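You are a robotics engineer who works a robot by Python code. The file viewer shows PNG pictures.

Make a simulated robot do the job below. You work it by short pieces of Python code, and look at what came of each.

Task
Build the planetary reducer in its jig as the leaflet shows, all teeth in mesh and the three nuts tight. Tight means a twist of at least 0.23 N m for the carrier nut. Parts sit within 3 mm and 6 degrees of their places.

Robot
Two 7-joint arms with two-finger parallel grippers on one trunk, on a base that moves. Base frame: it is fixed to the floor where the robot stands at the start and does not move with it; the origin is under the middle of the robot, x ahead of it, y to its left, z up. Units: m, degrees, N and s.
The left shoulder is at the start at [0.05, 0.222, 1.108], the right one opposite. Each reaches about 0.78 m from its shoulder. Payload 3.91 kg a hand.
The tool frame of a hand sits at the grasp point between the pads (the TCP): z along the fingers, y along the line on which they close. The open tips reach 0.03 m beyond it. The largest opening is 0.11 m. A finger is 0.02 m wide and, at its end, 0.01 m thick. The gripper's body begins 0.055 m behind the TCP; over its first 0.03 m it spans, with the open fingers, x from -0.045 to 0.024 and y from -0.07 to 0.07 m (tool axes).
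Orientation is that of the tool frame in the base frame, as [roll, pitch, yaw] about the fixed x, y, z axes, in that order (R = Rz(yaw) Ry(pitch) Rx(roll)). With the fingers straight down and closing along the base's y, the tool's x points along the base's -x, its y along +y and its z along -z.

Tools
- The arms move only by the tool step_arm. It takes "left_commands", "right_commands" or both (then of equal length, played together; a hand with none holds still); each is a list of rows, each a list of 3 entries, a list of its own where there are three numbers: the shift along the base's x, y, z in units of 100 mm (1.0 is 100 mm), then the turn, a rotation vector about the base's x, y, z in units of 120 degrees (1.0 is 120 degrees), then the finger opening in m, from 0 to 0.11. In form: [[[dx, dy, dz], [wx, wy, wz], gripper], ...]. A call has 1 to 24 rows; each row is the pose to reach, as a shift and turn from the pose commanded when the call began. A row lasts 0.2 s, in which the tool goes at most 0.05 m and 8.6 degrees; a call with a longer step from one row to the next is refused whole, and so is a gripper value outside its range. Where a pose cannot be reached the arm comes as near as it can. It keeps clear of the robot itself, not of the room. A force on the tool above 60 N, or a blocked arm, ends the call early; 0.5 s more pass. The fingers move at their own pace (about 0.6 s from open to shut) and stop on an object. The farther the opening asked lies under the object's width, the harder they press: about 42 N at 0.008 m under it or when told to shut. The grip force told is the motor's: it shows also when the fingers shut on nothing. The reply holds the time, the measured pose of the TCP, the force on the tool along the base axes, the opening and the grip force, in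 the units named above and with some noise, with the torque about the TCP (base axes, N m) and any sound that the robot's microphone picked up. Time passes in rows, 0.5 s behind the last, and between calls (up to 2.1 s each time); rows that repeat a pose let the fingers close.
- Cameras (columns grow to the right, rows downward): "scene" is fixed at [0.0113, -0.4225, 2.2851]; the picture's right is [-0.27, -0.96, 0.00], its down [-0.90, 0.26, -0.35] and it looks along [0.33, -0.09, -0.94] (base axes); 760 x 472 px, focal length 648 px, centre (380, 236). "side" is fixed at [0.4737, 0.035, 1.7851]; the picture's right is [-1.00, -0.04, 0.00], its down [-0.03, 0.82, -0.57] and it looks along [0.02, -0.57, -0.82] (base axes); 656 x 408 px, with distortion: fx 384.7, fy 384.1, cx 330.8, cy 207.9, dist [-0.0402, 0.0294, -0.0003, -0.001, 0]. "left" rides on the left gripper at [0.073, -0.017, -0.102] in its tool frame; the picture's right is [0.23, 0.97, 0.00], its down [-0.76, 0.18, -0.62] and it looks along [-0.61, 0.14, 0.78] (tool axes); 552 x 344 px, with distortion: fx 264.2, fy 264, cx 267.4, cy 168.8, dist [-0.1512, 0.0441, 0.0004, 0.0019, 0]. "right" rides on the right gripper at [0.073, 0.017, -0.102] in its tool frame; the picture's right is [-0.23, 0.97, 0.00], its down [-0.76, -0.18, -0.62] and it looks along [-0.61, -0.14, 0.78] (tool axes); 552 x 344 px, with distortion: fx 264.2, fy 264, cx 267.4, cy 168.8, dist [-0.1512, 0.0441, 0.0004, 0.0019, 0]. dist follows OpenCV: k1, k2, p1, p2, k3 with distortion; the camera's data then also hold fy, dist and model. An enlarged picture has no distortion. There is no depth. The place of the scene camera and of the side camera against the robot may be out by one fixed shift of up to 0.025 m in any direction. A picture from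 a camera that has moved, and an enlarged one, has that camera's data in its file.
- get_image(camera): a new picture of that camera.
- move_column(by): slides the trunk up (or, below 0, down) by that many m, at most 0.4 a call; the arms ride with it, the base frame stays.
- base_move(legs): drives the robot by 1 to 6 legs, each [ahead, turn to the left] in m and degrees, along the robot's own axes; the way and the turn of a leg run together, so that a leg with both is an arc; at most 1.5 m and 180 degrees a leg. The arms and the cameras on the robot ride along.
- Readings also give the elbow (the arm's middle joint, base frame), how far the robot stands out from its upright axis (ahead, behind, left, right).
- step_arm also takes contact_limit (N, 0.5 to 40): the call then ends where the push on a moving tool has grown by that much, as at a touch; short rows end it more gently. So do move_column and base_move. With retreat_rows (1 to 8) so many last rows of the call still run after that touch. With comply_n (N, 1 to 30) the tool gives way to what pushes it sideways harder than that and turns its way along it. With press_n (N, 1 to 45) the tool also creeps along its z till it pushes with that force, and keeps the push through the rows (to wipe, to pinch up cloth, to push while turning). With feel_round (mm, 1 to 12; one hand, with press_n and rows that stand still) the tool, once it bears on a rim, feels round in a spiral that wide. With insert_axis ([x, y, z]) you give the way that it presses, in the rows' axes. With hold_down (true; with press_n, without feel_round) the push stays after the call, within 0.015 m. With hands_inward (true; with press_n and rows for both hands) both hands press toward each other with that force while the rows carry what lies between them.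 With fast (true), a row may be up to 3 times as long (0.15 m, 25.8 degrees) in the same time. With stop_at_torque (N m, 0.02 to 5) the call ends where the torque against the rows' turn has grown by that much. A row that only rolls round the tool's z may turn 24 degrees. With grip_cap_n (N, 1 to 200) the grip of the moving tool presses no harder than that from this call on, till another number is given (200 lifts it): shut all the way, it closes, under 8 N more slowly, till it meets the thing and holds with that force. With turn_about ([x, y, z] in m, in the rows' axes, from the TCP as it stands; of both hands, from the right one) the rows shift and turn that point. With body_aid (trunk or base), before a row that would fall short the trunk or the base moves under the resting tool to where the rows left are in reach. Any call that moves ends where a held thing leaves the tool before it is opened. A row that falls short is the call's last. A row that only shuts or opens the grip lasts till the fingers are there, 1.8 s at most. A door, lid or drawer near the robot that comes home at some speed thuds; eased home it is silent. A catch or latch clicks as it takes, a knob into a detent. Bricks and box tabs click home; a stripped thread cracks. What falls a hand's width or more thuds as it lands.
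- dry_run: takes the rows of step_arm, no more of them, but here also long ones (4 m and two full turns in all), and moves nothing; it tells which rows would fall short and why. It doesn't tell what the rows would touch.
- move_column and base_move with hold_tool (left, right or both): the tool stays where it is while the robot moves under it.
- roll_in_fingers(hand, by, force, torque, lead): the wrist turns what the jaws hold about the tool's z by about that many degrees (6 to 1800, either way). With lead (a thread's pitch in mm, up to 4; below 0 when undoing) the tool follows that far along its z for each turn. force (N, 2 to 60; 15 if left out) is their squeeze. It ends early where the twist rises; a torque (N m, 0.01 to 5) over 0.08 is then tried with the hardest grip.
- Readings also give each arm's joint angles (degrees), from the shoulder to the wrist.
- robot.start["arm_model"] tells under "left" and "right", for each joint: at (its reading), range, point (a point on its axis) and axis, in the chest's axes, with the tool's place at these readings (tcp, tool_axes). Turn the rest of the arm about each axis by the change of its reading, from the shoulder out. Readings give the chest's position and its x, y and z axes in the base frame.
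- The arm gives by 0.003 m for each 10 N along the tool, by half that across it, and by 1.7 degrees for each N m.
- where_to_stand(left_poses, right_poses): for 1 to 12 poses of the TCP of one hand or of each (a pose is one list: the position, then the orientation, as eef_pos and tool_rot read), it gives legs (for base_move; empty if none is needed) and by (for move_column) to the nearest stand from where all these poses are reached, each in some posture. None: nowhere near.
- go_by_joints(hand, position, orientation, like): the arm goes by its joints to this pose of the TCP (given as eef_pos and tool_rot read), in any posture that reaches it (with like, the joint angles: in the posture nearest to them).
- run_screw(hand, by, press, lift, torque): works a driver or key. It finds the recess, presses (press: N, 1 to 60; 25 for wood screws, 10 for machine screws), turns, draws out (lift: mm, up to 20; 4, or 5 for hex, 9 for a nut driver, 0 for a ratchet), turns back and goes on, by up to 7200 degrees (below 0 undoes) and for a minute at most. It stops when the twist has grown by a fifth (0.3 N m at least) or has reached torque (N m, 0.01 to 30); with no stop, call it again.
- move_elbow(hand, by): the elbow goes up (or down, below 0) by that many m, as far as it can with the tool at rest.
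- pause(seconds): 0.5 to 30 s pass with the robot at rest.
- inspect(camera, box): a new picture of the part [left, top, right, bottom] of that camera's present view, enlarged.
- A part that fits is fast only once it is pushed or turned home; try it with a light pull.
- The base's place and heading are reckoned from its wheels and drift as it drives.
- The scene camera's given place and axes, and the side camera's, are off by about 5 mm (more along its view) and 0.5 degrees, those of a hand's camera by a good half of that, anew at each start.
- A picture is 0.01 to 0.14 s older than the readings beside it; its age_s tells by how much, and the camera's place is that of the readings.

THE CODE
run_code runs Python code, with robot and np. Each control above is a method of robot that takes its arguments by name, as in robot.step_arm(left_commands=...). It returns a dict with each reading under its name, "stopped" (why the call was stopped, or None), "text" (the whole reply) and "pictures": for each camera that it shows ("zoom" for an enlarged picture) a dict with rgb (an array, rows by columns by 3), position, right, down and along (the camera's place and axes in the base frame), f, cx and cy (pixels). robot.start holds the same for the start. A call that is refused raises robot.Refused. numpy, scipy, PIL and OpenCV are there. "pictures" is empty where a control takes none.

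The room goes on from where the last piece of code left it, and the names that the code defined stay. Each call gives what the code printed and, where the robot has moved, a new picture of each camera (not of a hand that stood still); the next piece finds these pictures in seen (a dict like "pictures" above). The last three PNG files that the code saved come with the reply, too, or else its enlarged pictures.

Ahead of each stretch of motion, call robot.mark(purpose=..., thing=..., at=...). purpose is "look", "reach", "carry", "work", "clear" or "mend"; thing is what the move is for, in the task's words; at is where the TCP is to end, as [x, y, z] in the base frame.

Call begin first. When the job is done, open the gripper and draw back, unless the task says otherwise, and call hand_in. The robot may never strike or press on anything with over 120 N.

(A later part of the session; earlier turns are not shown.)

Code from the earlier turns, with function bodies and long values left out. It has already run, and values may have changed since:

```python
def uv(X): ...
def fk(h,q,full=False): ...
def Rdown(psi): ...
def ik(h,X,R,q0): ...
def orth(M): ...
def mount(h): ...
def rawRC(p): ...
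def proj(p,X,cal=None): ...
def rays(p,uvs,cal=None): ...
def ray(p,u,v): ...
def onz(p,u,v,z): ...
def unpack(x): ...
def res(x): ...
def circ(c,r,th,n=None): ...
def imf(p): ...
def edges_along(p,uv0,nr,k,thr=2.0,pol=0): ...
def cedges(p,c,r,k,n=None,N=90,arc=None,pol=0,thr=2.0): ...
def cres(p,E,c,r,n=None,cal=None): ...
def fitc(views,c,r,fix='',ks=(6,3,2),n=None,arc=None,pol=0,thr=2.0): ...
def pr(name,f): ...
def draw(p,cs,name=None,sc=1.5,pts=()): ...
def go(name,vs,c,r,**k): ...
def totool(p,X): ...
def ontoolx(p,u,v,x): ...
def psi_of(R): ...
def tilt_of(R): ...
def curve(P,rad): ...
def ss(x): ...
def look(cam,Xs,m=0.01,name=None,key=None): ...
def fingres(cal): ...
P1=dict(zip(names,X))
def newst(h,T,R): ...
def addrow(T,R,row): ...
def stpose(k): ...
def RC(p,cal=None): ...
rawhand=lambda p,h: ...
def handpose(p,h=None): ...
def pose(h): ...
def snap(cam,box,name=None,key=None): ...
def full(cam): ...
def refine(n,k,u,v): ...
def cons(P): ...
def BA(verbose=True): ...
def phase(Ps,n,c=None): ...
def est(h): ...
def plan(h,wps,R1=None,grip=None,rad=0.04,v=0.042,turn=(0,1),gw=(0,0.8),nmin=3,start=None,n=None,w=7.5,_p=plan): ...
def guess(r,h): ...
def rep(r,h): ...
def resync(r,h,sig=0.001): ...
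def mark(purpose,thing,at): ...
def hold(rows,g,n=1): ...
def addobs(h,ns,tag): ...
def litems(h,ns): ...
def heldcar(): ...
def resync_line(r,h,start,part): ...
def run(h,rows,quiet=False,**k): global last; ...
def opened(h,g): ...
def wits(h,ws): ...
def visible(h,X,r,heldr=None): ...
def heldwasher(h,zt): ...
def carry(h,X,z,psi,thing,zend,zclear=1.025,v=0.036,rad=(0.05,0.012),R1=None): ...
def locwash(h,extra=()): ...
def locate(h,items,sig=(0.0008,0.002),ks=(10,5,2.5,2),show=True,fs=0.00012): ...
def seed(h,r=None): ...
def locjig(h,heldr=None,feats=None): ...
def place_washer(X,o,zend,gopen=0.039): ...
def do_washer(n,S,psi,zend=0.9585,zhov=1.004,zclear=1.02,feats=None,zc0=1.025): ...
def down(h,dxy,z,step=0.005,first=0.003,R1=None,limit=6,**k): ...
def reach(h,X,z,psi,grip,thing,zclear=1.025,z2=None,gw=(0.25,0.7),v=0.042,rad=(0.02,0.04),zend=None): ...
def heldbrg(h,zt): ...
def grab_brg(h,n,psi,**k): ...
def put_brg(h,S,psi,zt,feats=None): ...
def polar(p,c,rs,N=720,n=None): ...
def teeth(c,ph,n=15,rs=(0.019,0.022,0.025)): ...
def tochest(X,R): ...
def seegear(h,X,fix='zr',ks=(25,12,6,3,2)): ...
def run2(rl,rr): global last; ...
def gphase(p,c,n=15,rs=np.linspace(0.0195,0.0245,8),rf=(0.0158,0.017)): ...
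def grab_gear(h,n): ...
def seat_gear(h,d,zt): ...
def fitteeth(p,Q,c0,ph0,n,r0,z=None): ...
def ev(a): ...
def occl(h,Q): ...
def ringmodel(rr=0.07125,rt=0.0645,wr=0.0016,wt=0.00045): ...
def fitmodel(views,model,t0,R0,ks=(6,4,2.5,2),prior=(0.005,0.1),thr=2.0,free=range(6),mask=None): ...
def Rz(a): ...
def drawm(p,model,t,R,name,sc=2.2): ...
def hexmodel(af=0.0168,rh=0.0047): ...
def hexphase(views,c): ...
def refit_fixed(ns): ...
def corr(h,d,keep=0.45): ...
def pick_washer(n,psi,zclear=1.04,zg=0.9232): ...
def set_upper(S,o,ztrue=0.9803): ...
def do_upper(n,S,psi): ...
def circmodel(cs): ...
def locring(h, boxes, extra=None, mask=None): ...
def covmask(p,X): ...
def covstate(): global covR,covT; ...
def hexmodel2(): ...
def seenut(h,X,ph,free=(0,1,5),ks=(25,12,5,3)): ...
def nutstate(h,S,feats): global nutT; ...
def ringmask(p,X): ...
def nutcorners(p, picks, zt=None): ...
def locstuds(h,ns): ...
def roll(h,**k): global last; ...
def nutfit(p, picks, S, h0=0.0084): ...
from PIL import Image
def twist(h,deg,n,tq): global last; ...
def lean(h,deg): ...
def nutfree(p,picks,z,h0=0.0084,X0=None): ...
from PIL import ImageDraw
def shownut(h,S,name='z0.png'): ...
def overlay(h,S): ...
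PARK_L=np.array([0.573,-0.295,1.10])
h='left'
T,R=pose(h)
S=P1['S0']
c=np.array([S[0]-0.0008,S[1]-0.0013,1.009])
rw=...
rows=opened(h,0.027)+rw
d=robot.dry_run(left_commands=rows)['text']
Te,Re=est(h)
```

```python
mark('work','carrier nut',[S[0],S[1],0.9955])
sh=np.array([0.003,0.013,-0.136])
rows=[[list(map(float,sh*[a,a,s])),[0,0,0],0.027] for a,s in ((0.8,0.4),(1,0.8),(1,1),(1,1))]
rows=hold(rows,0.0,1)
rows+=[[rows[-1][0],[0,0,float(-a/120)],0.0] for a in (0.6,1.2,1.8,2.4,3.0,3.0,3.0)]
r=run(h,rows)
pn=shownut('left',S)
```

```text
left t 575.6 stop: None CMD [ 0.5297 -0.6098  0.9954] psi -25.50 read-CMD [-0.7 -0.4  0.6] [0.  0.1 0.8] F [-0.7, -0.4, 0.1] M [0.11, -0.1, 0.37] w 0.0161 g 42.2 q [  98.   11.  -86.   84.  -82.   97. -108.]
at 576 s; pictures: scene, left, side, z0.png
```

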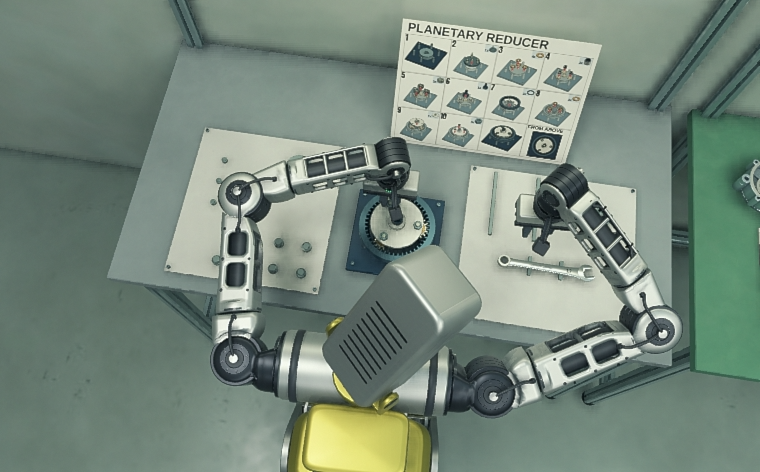

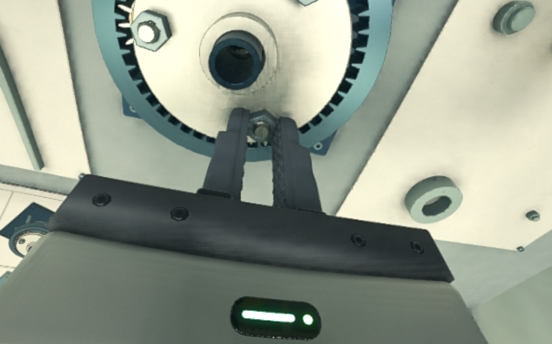

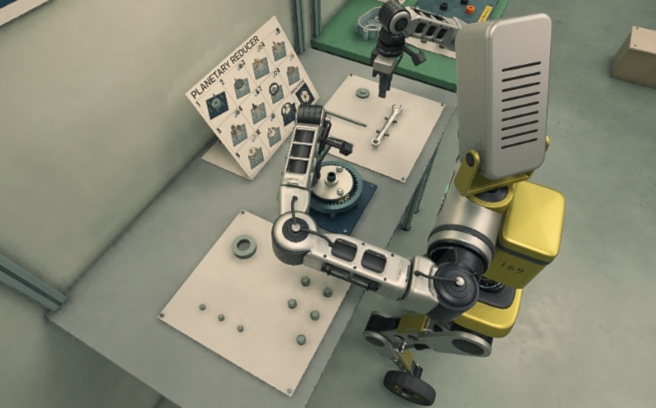

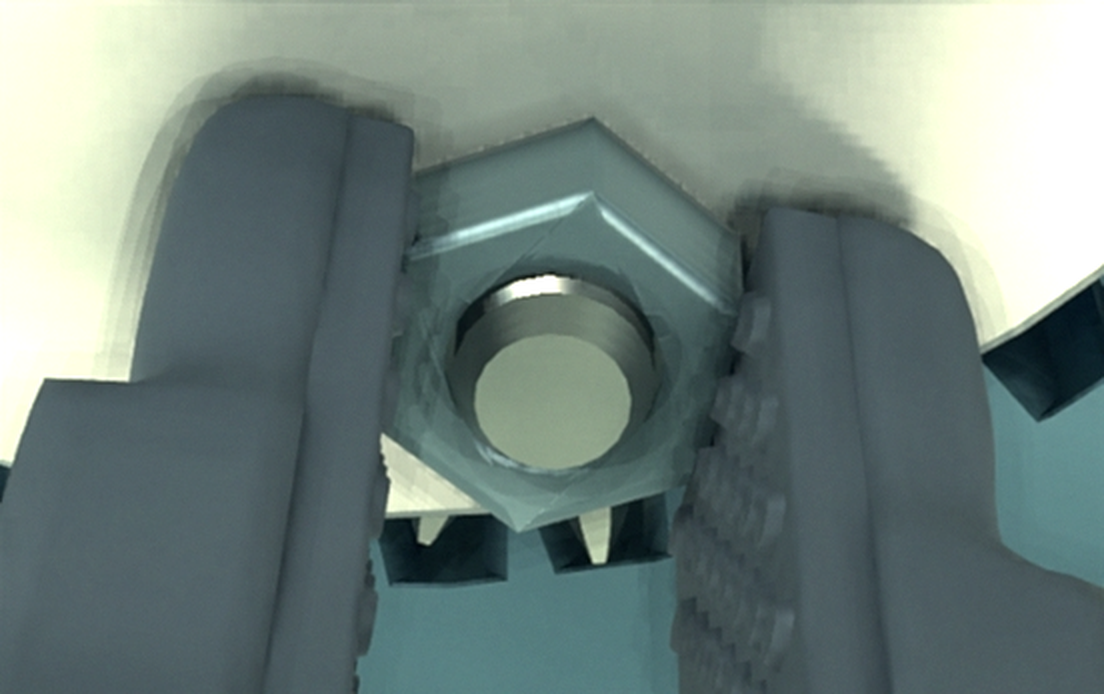

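```python
T,R=pose(h);mark('clear','carrier nut',list(PARK_L))
rw=plan(h,[[T[0],T[1],1.075],PARK_L],Rdown(-22.5),grip=0.027,rad=0.035,v=0.042,gw=(0,0.01),turn=(0.3,0.95))
rows=opened(h,0.027)+rw
d=robot.dry_run(left_commands=rows)['text'];assert 'every row is in reach' in d,d
r=run(h,rows)
pa=look('scene',np.r_[P1['C'][:2],0.95],0.07,'z0.png');pb=look('side',np.r_[P1['C'][:2],0.95],0.07,'z1.png')
pl=snap('scene',[385,10,610,170],'z2.png')
```

```text
left t 579.4 stop: None CMD [ 0.573 -0.295  1.1  ] psi -22.50 read-CMD [-0.3  2.1 -0.1] [ 0.   0.1 -0.4] F [0.0, 0.6, 0.2] M [0.03, 0.0, -0.02] w 0.0273 g 0.1 q [ 120.   66.  -88.  110.  -67.  113. -132.]
at 579 s; pictures: scene, left, side, z0.png, z1.png, z2.png
```

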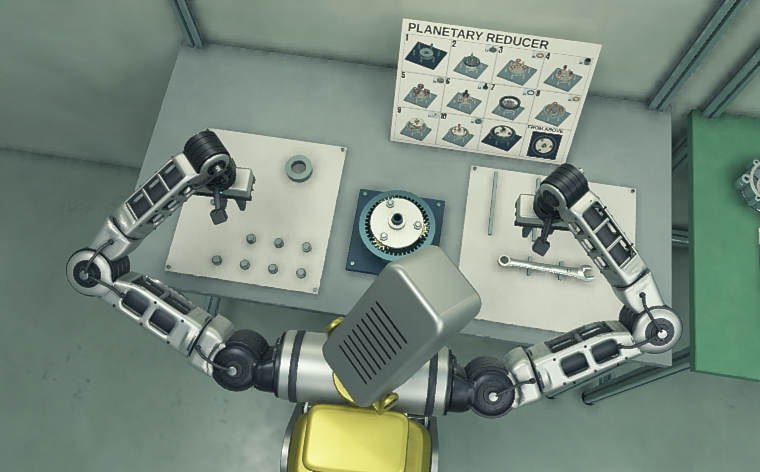

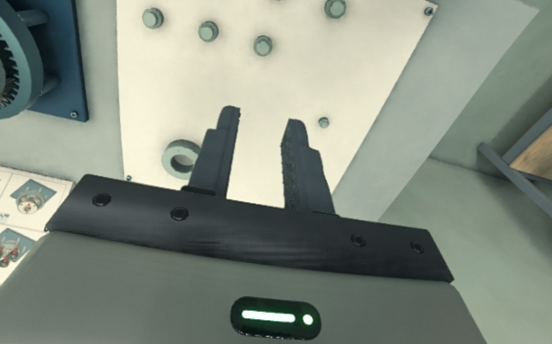

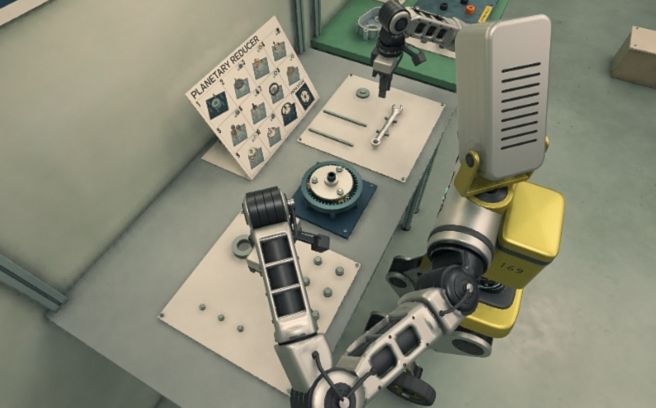

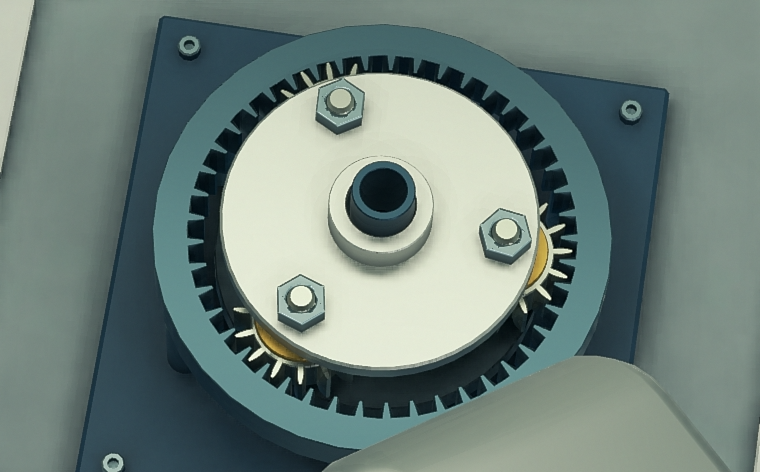

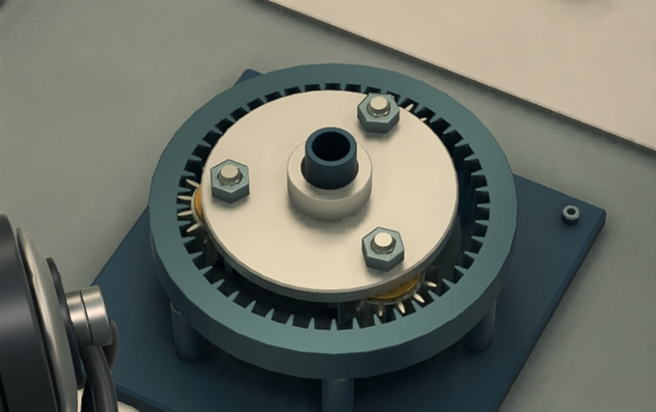

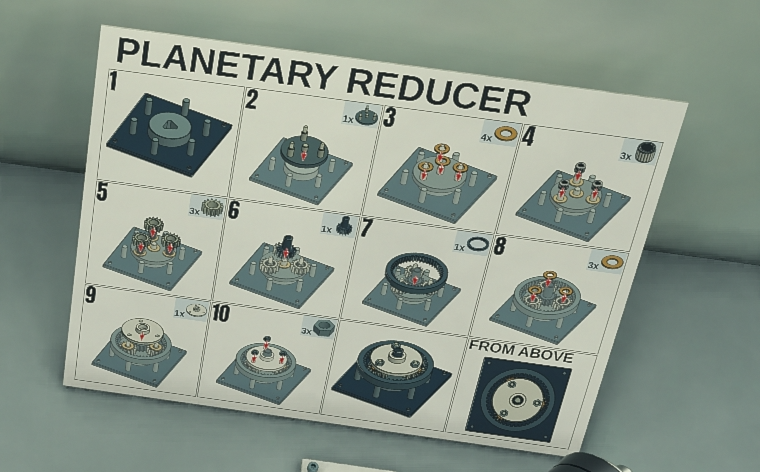

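```python
pa=look('scene',np.r_[P1['C'][:2],0.95],0.09);pb=look('side',np.r_[P1['C'][:2],0.95],0.09)
refit_fixed(['S0','S1','S2','SUN']);Cc=np.mean([P1[n] for n in('S0','S1','S2')],0)
print('carrier centre',Cc,'jig',P1['jig_c'],'sun',P1['SUN'])
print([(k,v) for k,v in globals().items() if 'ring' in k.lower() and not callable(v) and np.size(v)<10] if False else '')
import itertools
def show(cs,p,name):
    im=Image.fromarray(p['rgb']).resize((p['rgb'].shape[1]*3//2,p['rgb'].shape[0]*3//2),Image.LANCZOS);dr=ImageDraw.Draw(im)
    for c,rr in cs:
        for u,v in proj(p,circ(c,rr,np.linspace(0,6.28,60))): dr.ellipse([1.5*u-1,1.5*v-1,1.5*u+1.5,1.5*v+1.5],fill='red')
    im.save(name)
cs=[]
for nm,z,rr in (('ring',0.9483,0.0845),('cover',0.9603,0.058)):
    f=fitc([pa,pb],np.r_[Cc[:2],z],rr,ks=(6,4,2,2));print(nm,{k:v for k,v in f.items() if np.size(v)<5},'off jig mm',((f['c']-P1['jig_c'])[:2]*1000).round(1));cs.append((f['c'],f['r']))
show(cs,pa,'z0.png');show(cs,pb,'z1.png')
```

```text
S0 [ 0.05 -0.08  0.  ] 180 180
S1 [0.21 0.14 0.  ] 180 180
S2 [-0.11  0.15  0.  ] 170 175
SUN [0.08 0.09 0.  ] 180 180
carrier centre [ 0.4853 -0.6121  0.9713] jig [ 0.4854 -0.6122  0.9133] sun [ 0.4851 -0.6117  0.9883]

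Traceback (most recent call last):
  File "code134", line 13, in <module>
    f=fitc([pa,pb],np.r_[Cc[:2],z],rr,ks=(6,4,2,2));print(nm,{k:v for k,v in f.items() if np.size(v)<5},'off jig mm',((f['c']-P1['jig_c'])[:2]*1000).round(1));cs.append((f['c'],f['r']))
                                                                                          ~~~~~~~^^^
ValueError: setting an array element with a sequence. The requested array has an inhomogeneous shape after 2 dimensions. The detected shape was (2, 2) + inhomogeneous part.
at 579 s; pictures: 1281_zoom.png, 1283_zoom.png, 1285_zoom.png
```

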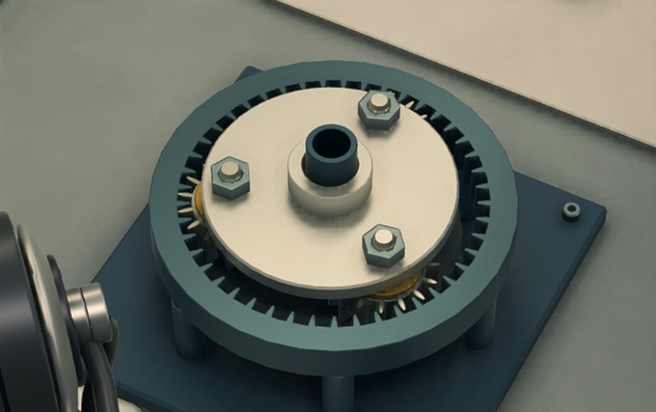

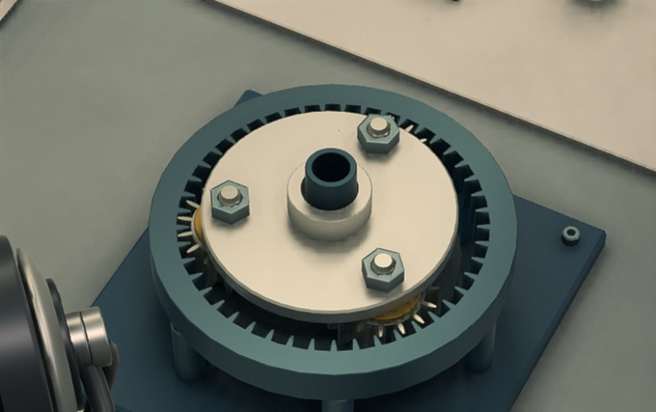

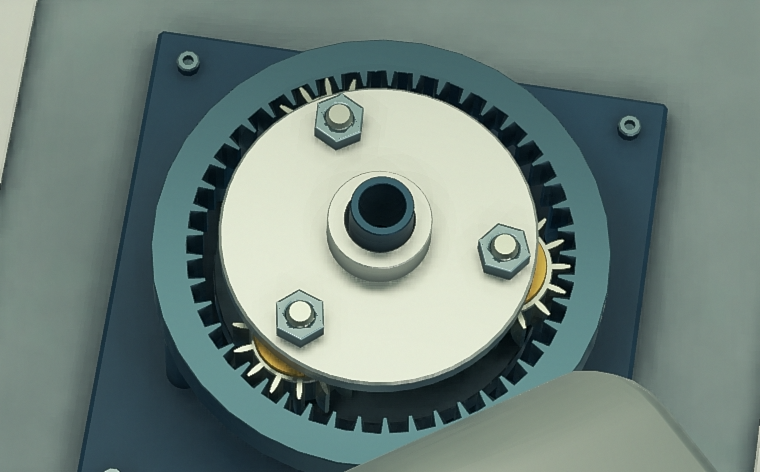

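```python
cs=[]
for nm,z,rr in (('ring',0.9483,0.0835),('cover',0.9603,0.058)):
    f=fitc([pa,pb],np.r_[Cc[:2],z],rr,ks=(8,5,3,2,2));print(nm,f['c'],round(f['r'],4),f['n'],f['N'],'off jig mm',((f['c']-P1['jig_c'])[:2]*1000).round(1));cs.append((f['c'],f['r']))
show(cs,pa,'z0.png');show(cs,pb,'z1.png')
```

```text
ring [ 0.4842 -0.6123  0.9485] 0.0835 164 165 off jig mm [-1.2 -0.1]
cover [ 0.4857 -0.6115  0.9591] 0.058 170 177 off jig mm [0.3 0.7]
at 579 s; pictures: z0.png, z1.png
```

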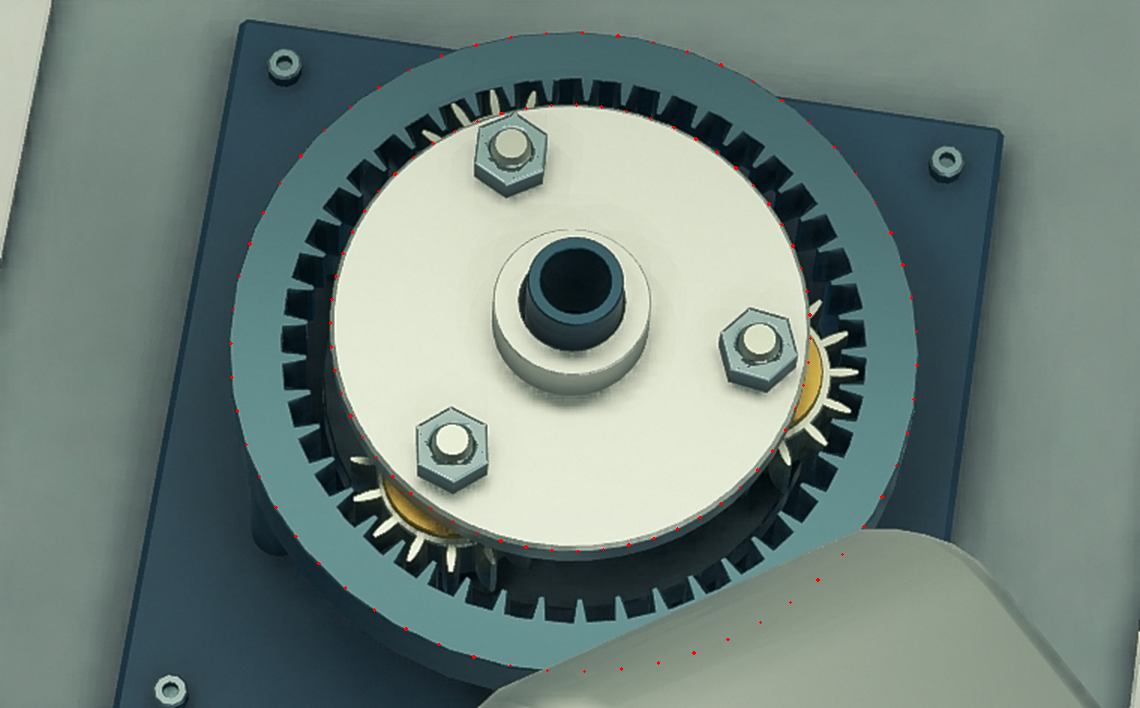

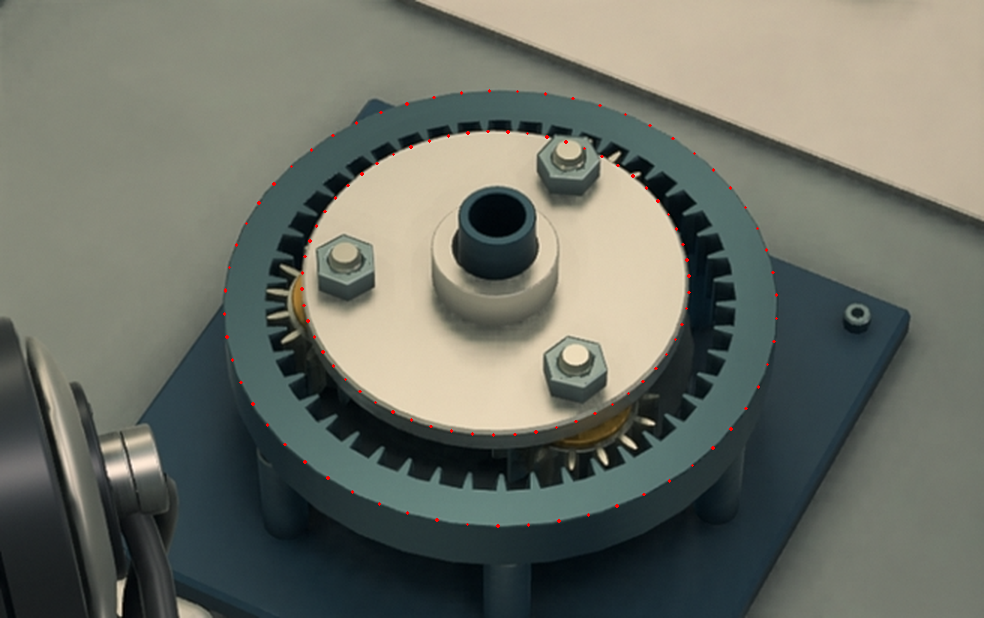

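Request:
hand_in()

```text
Handed in.
```

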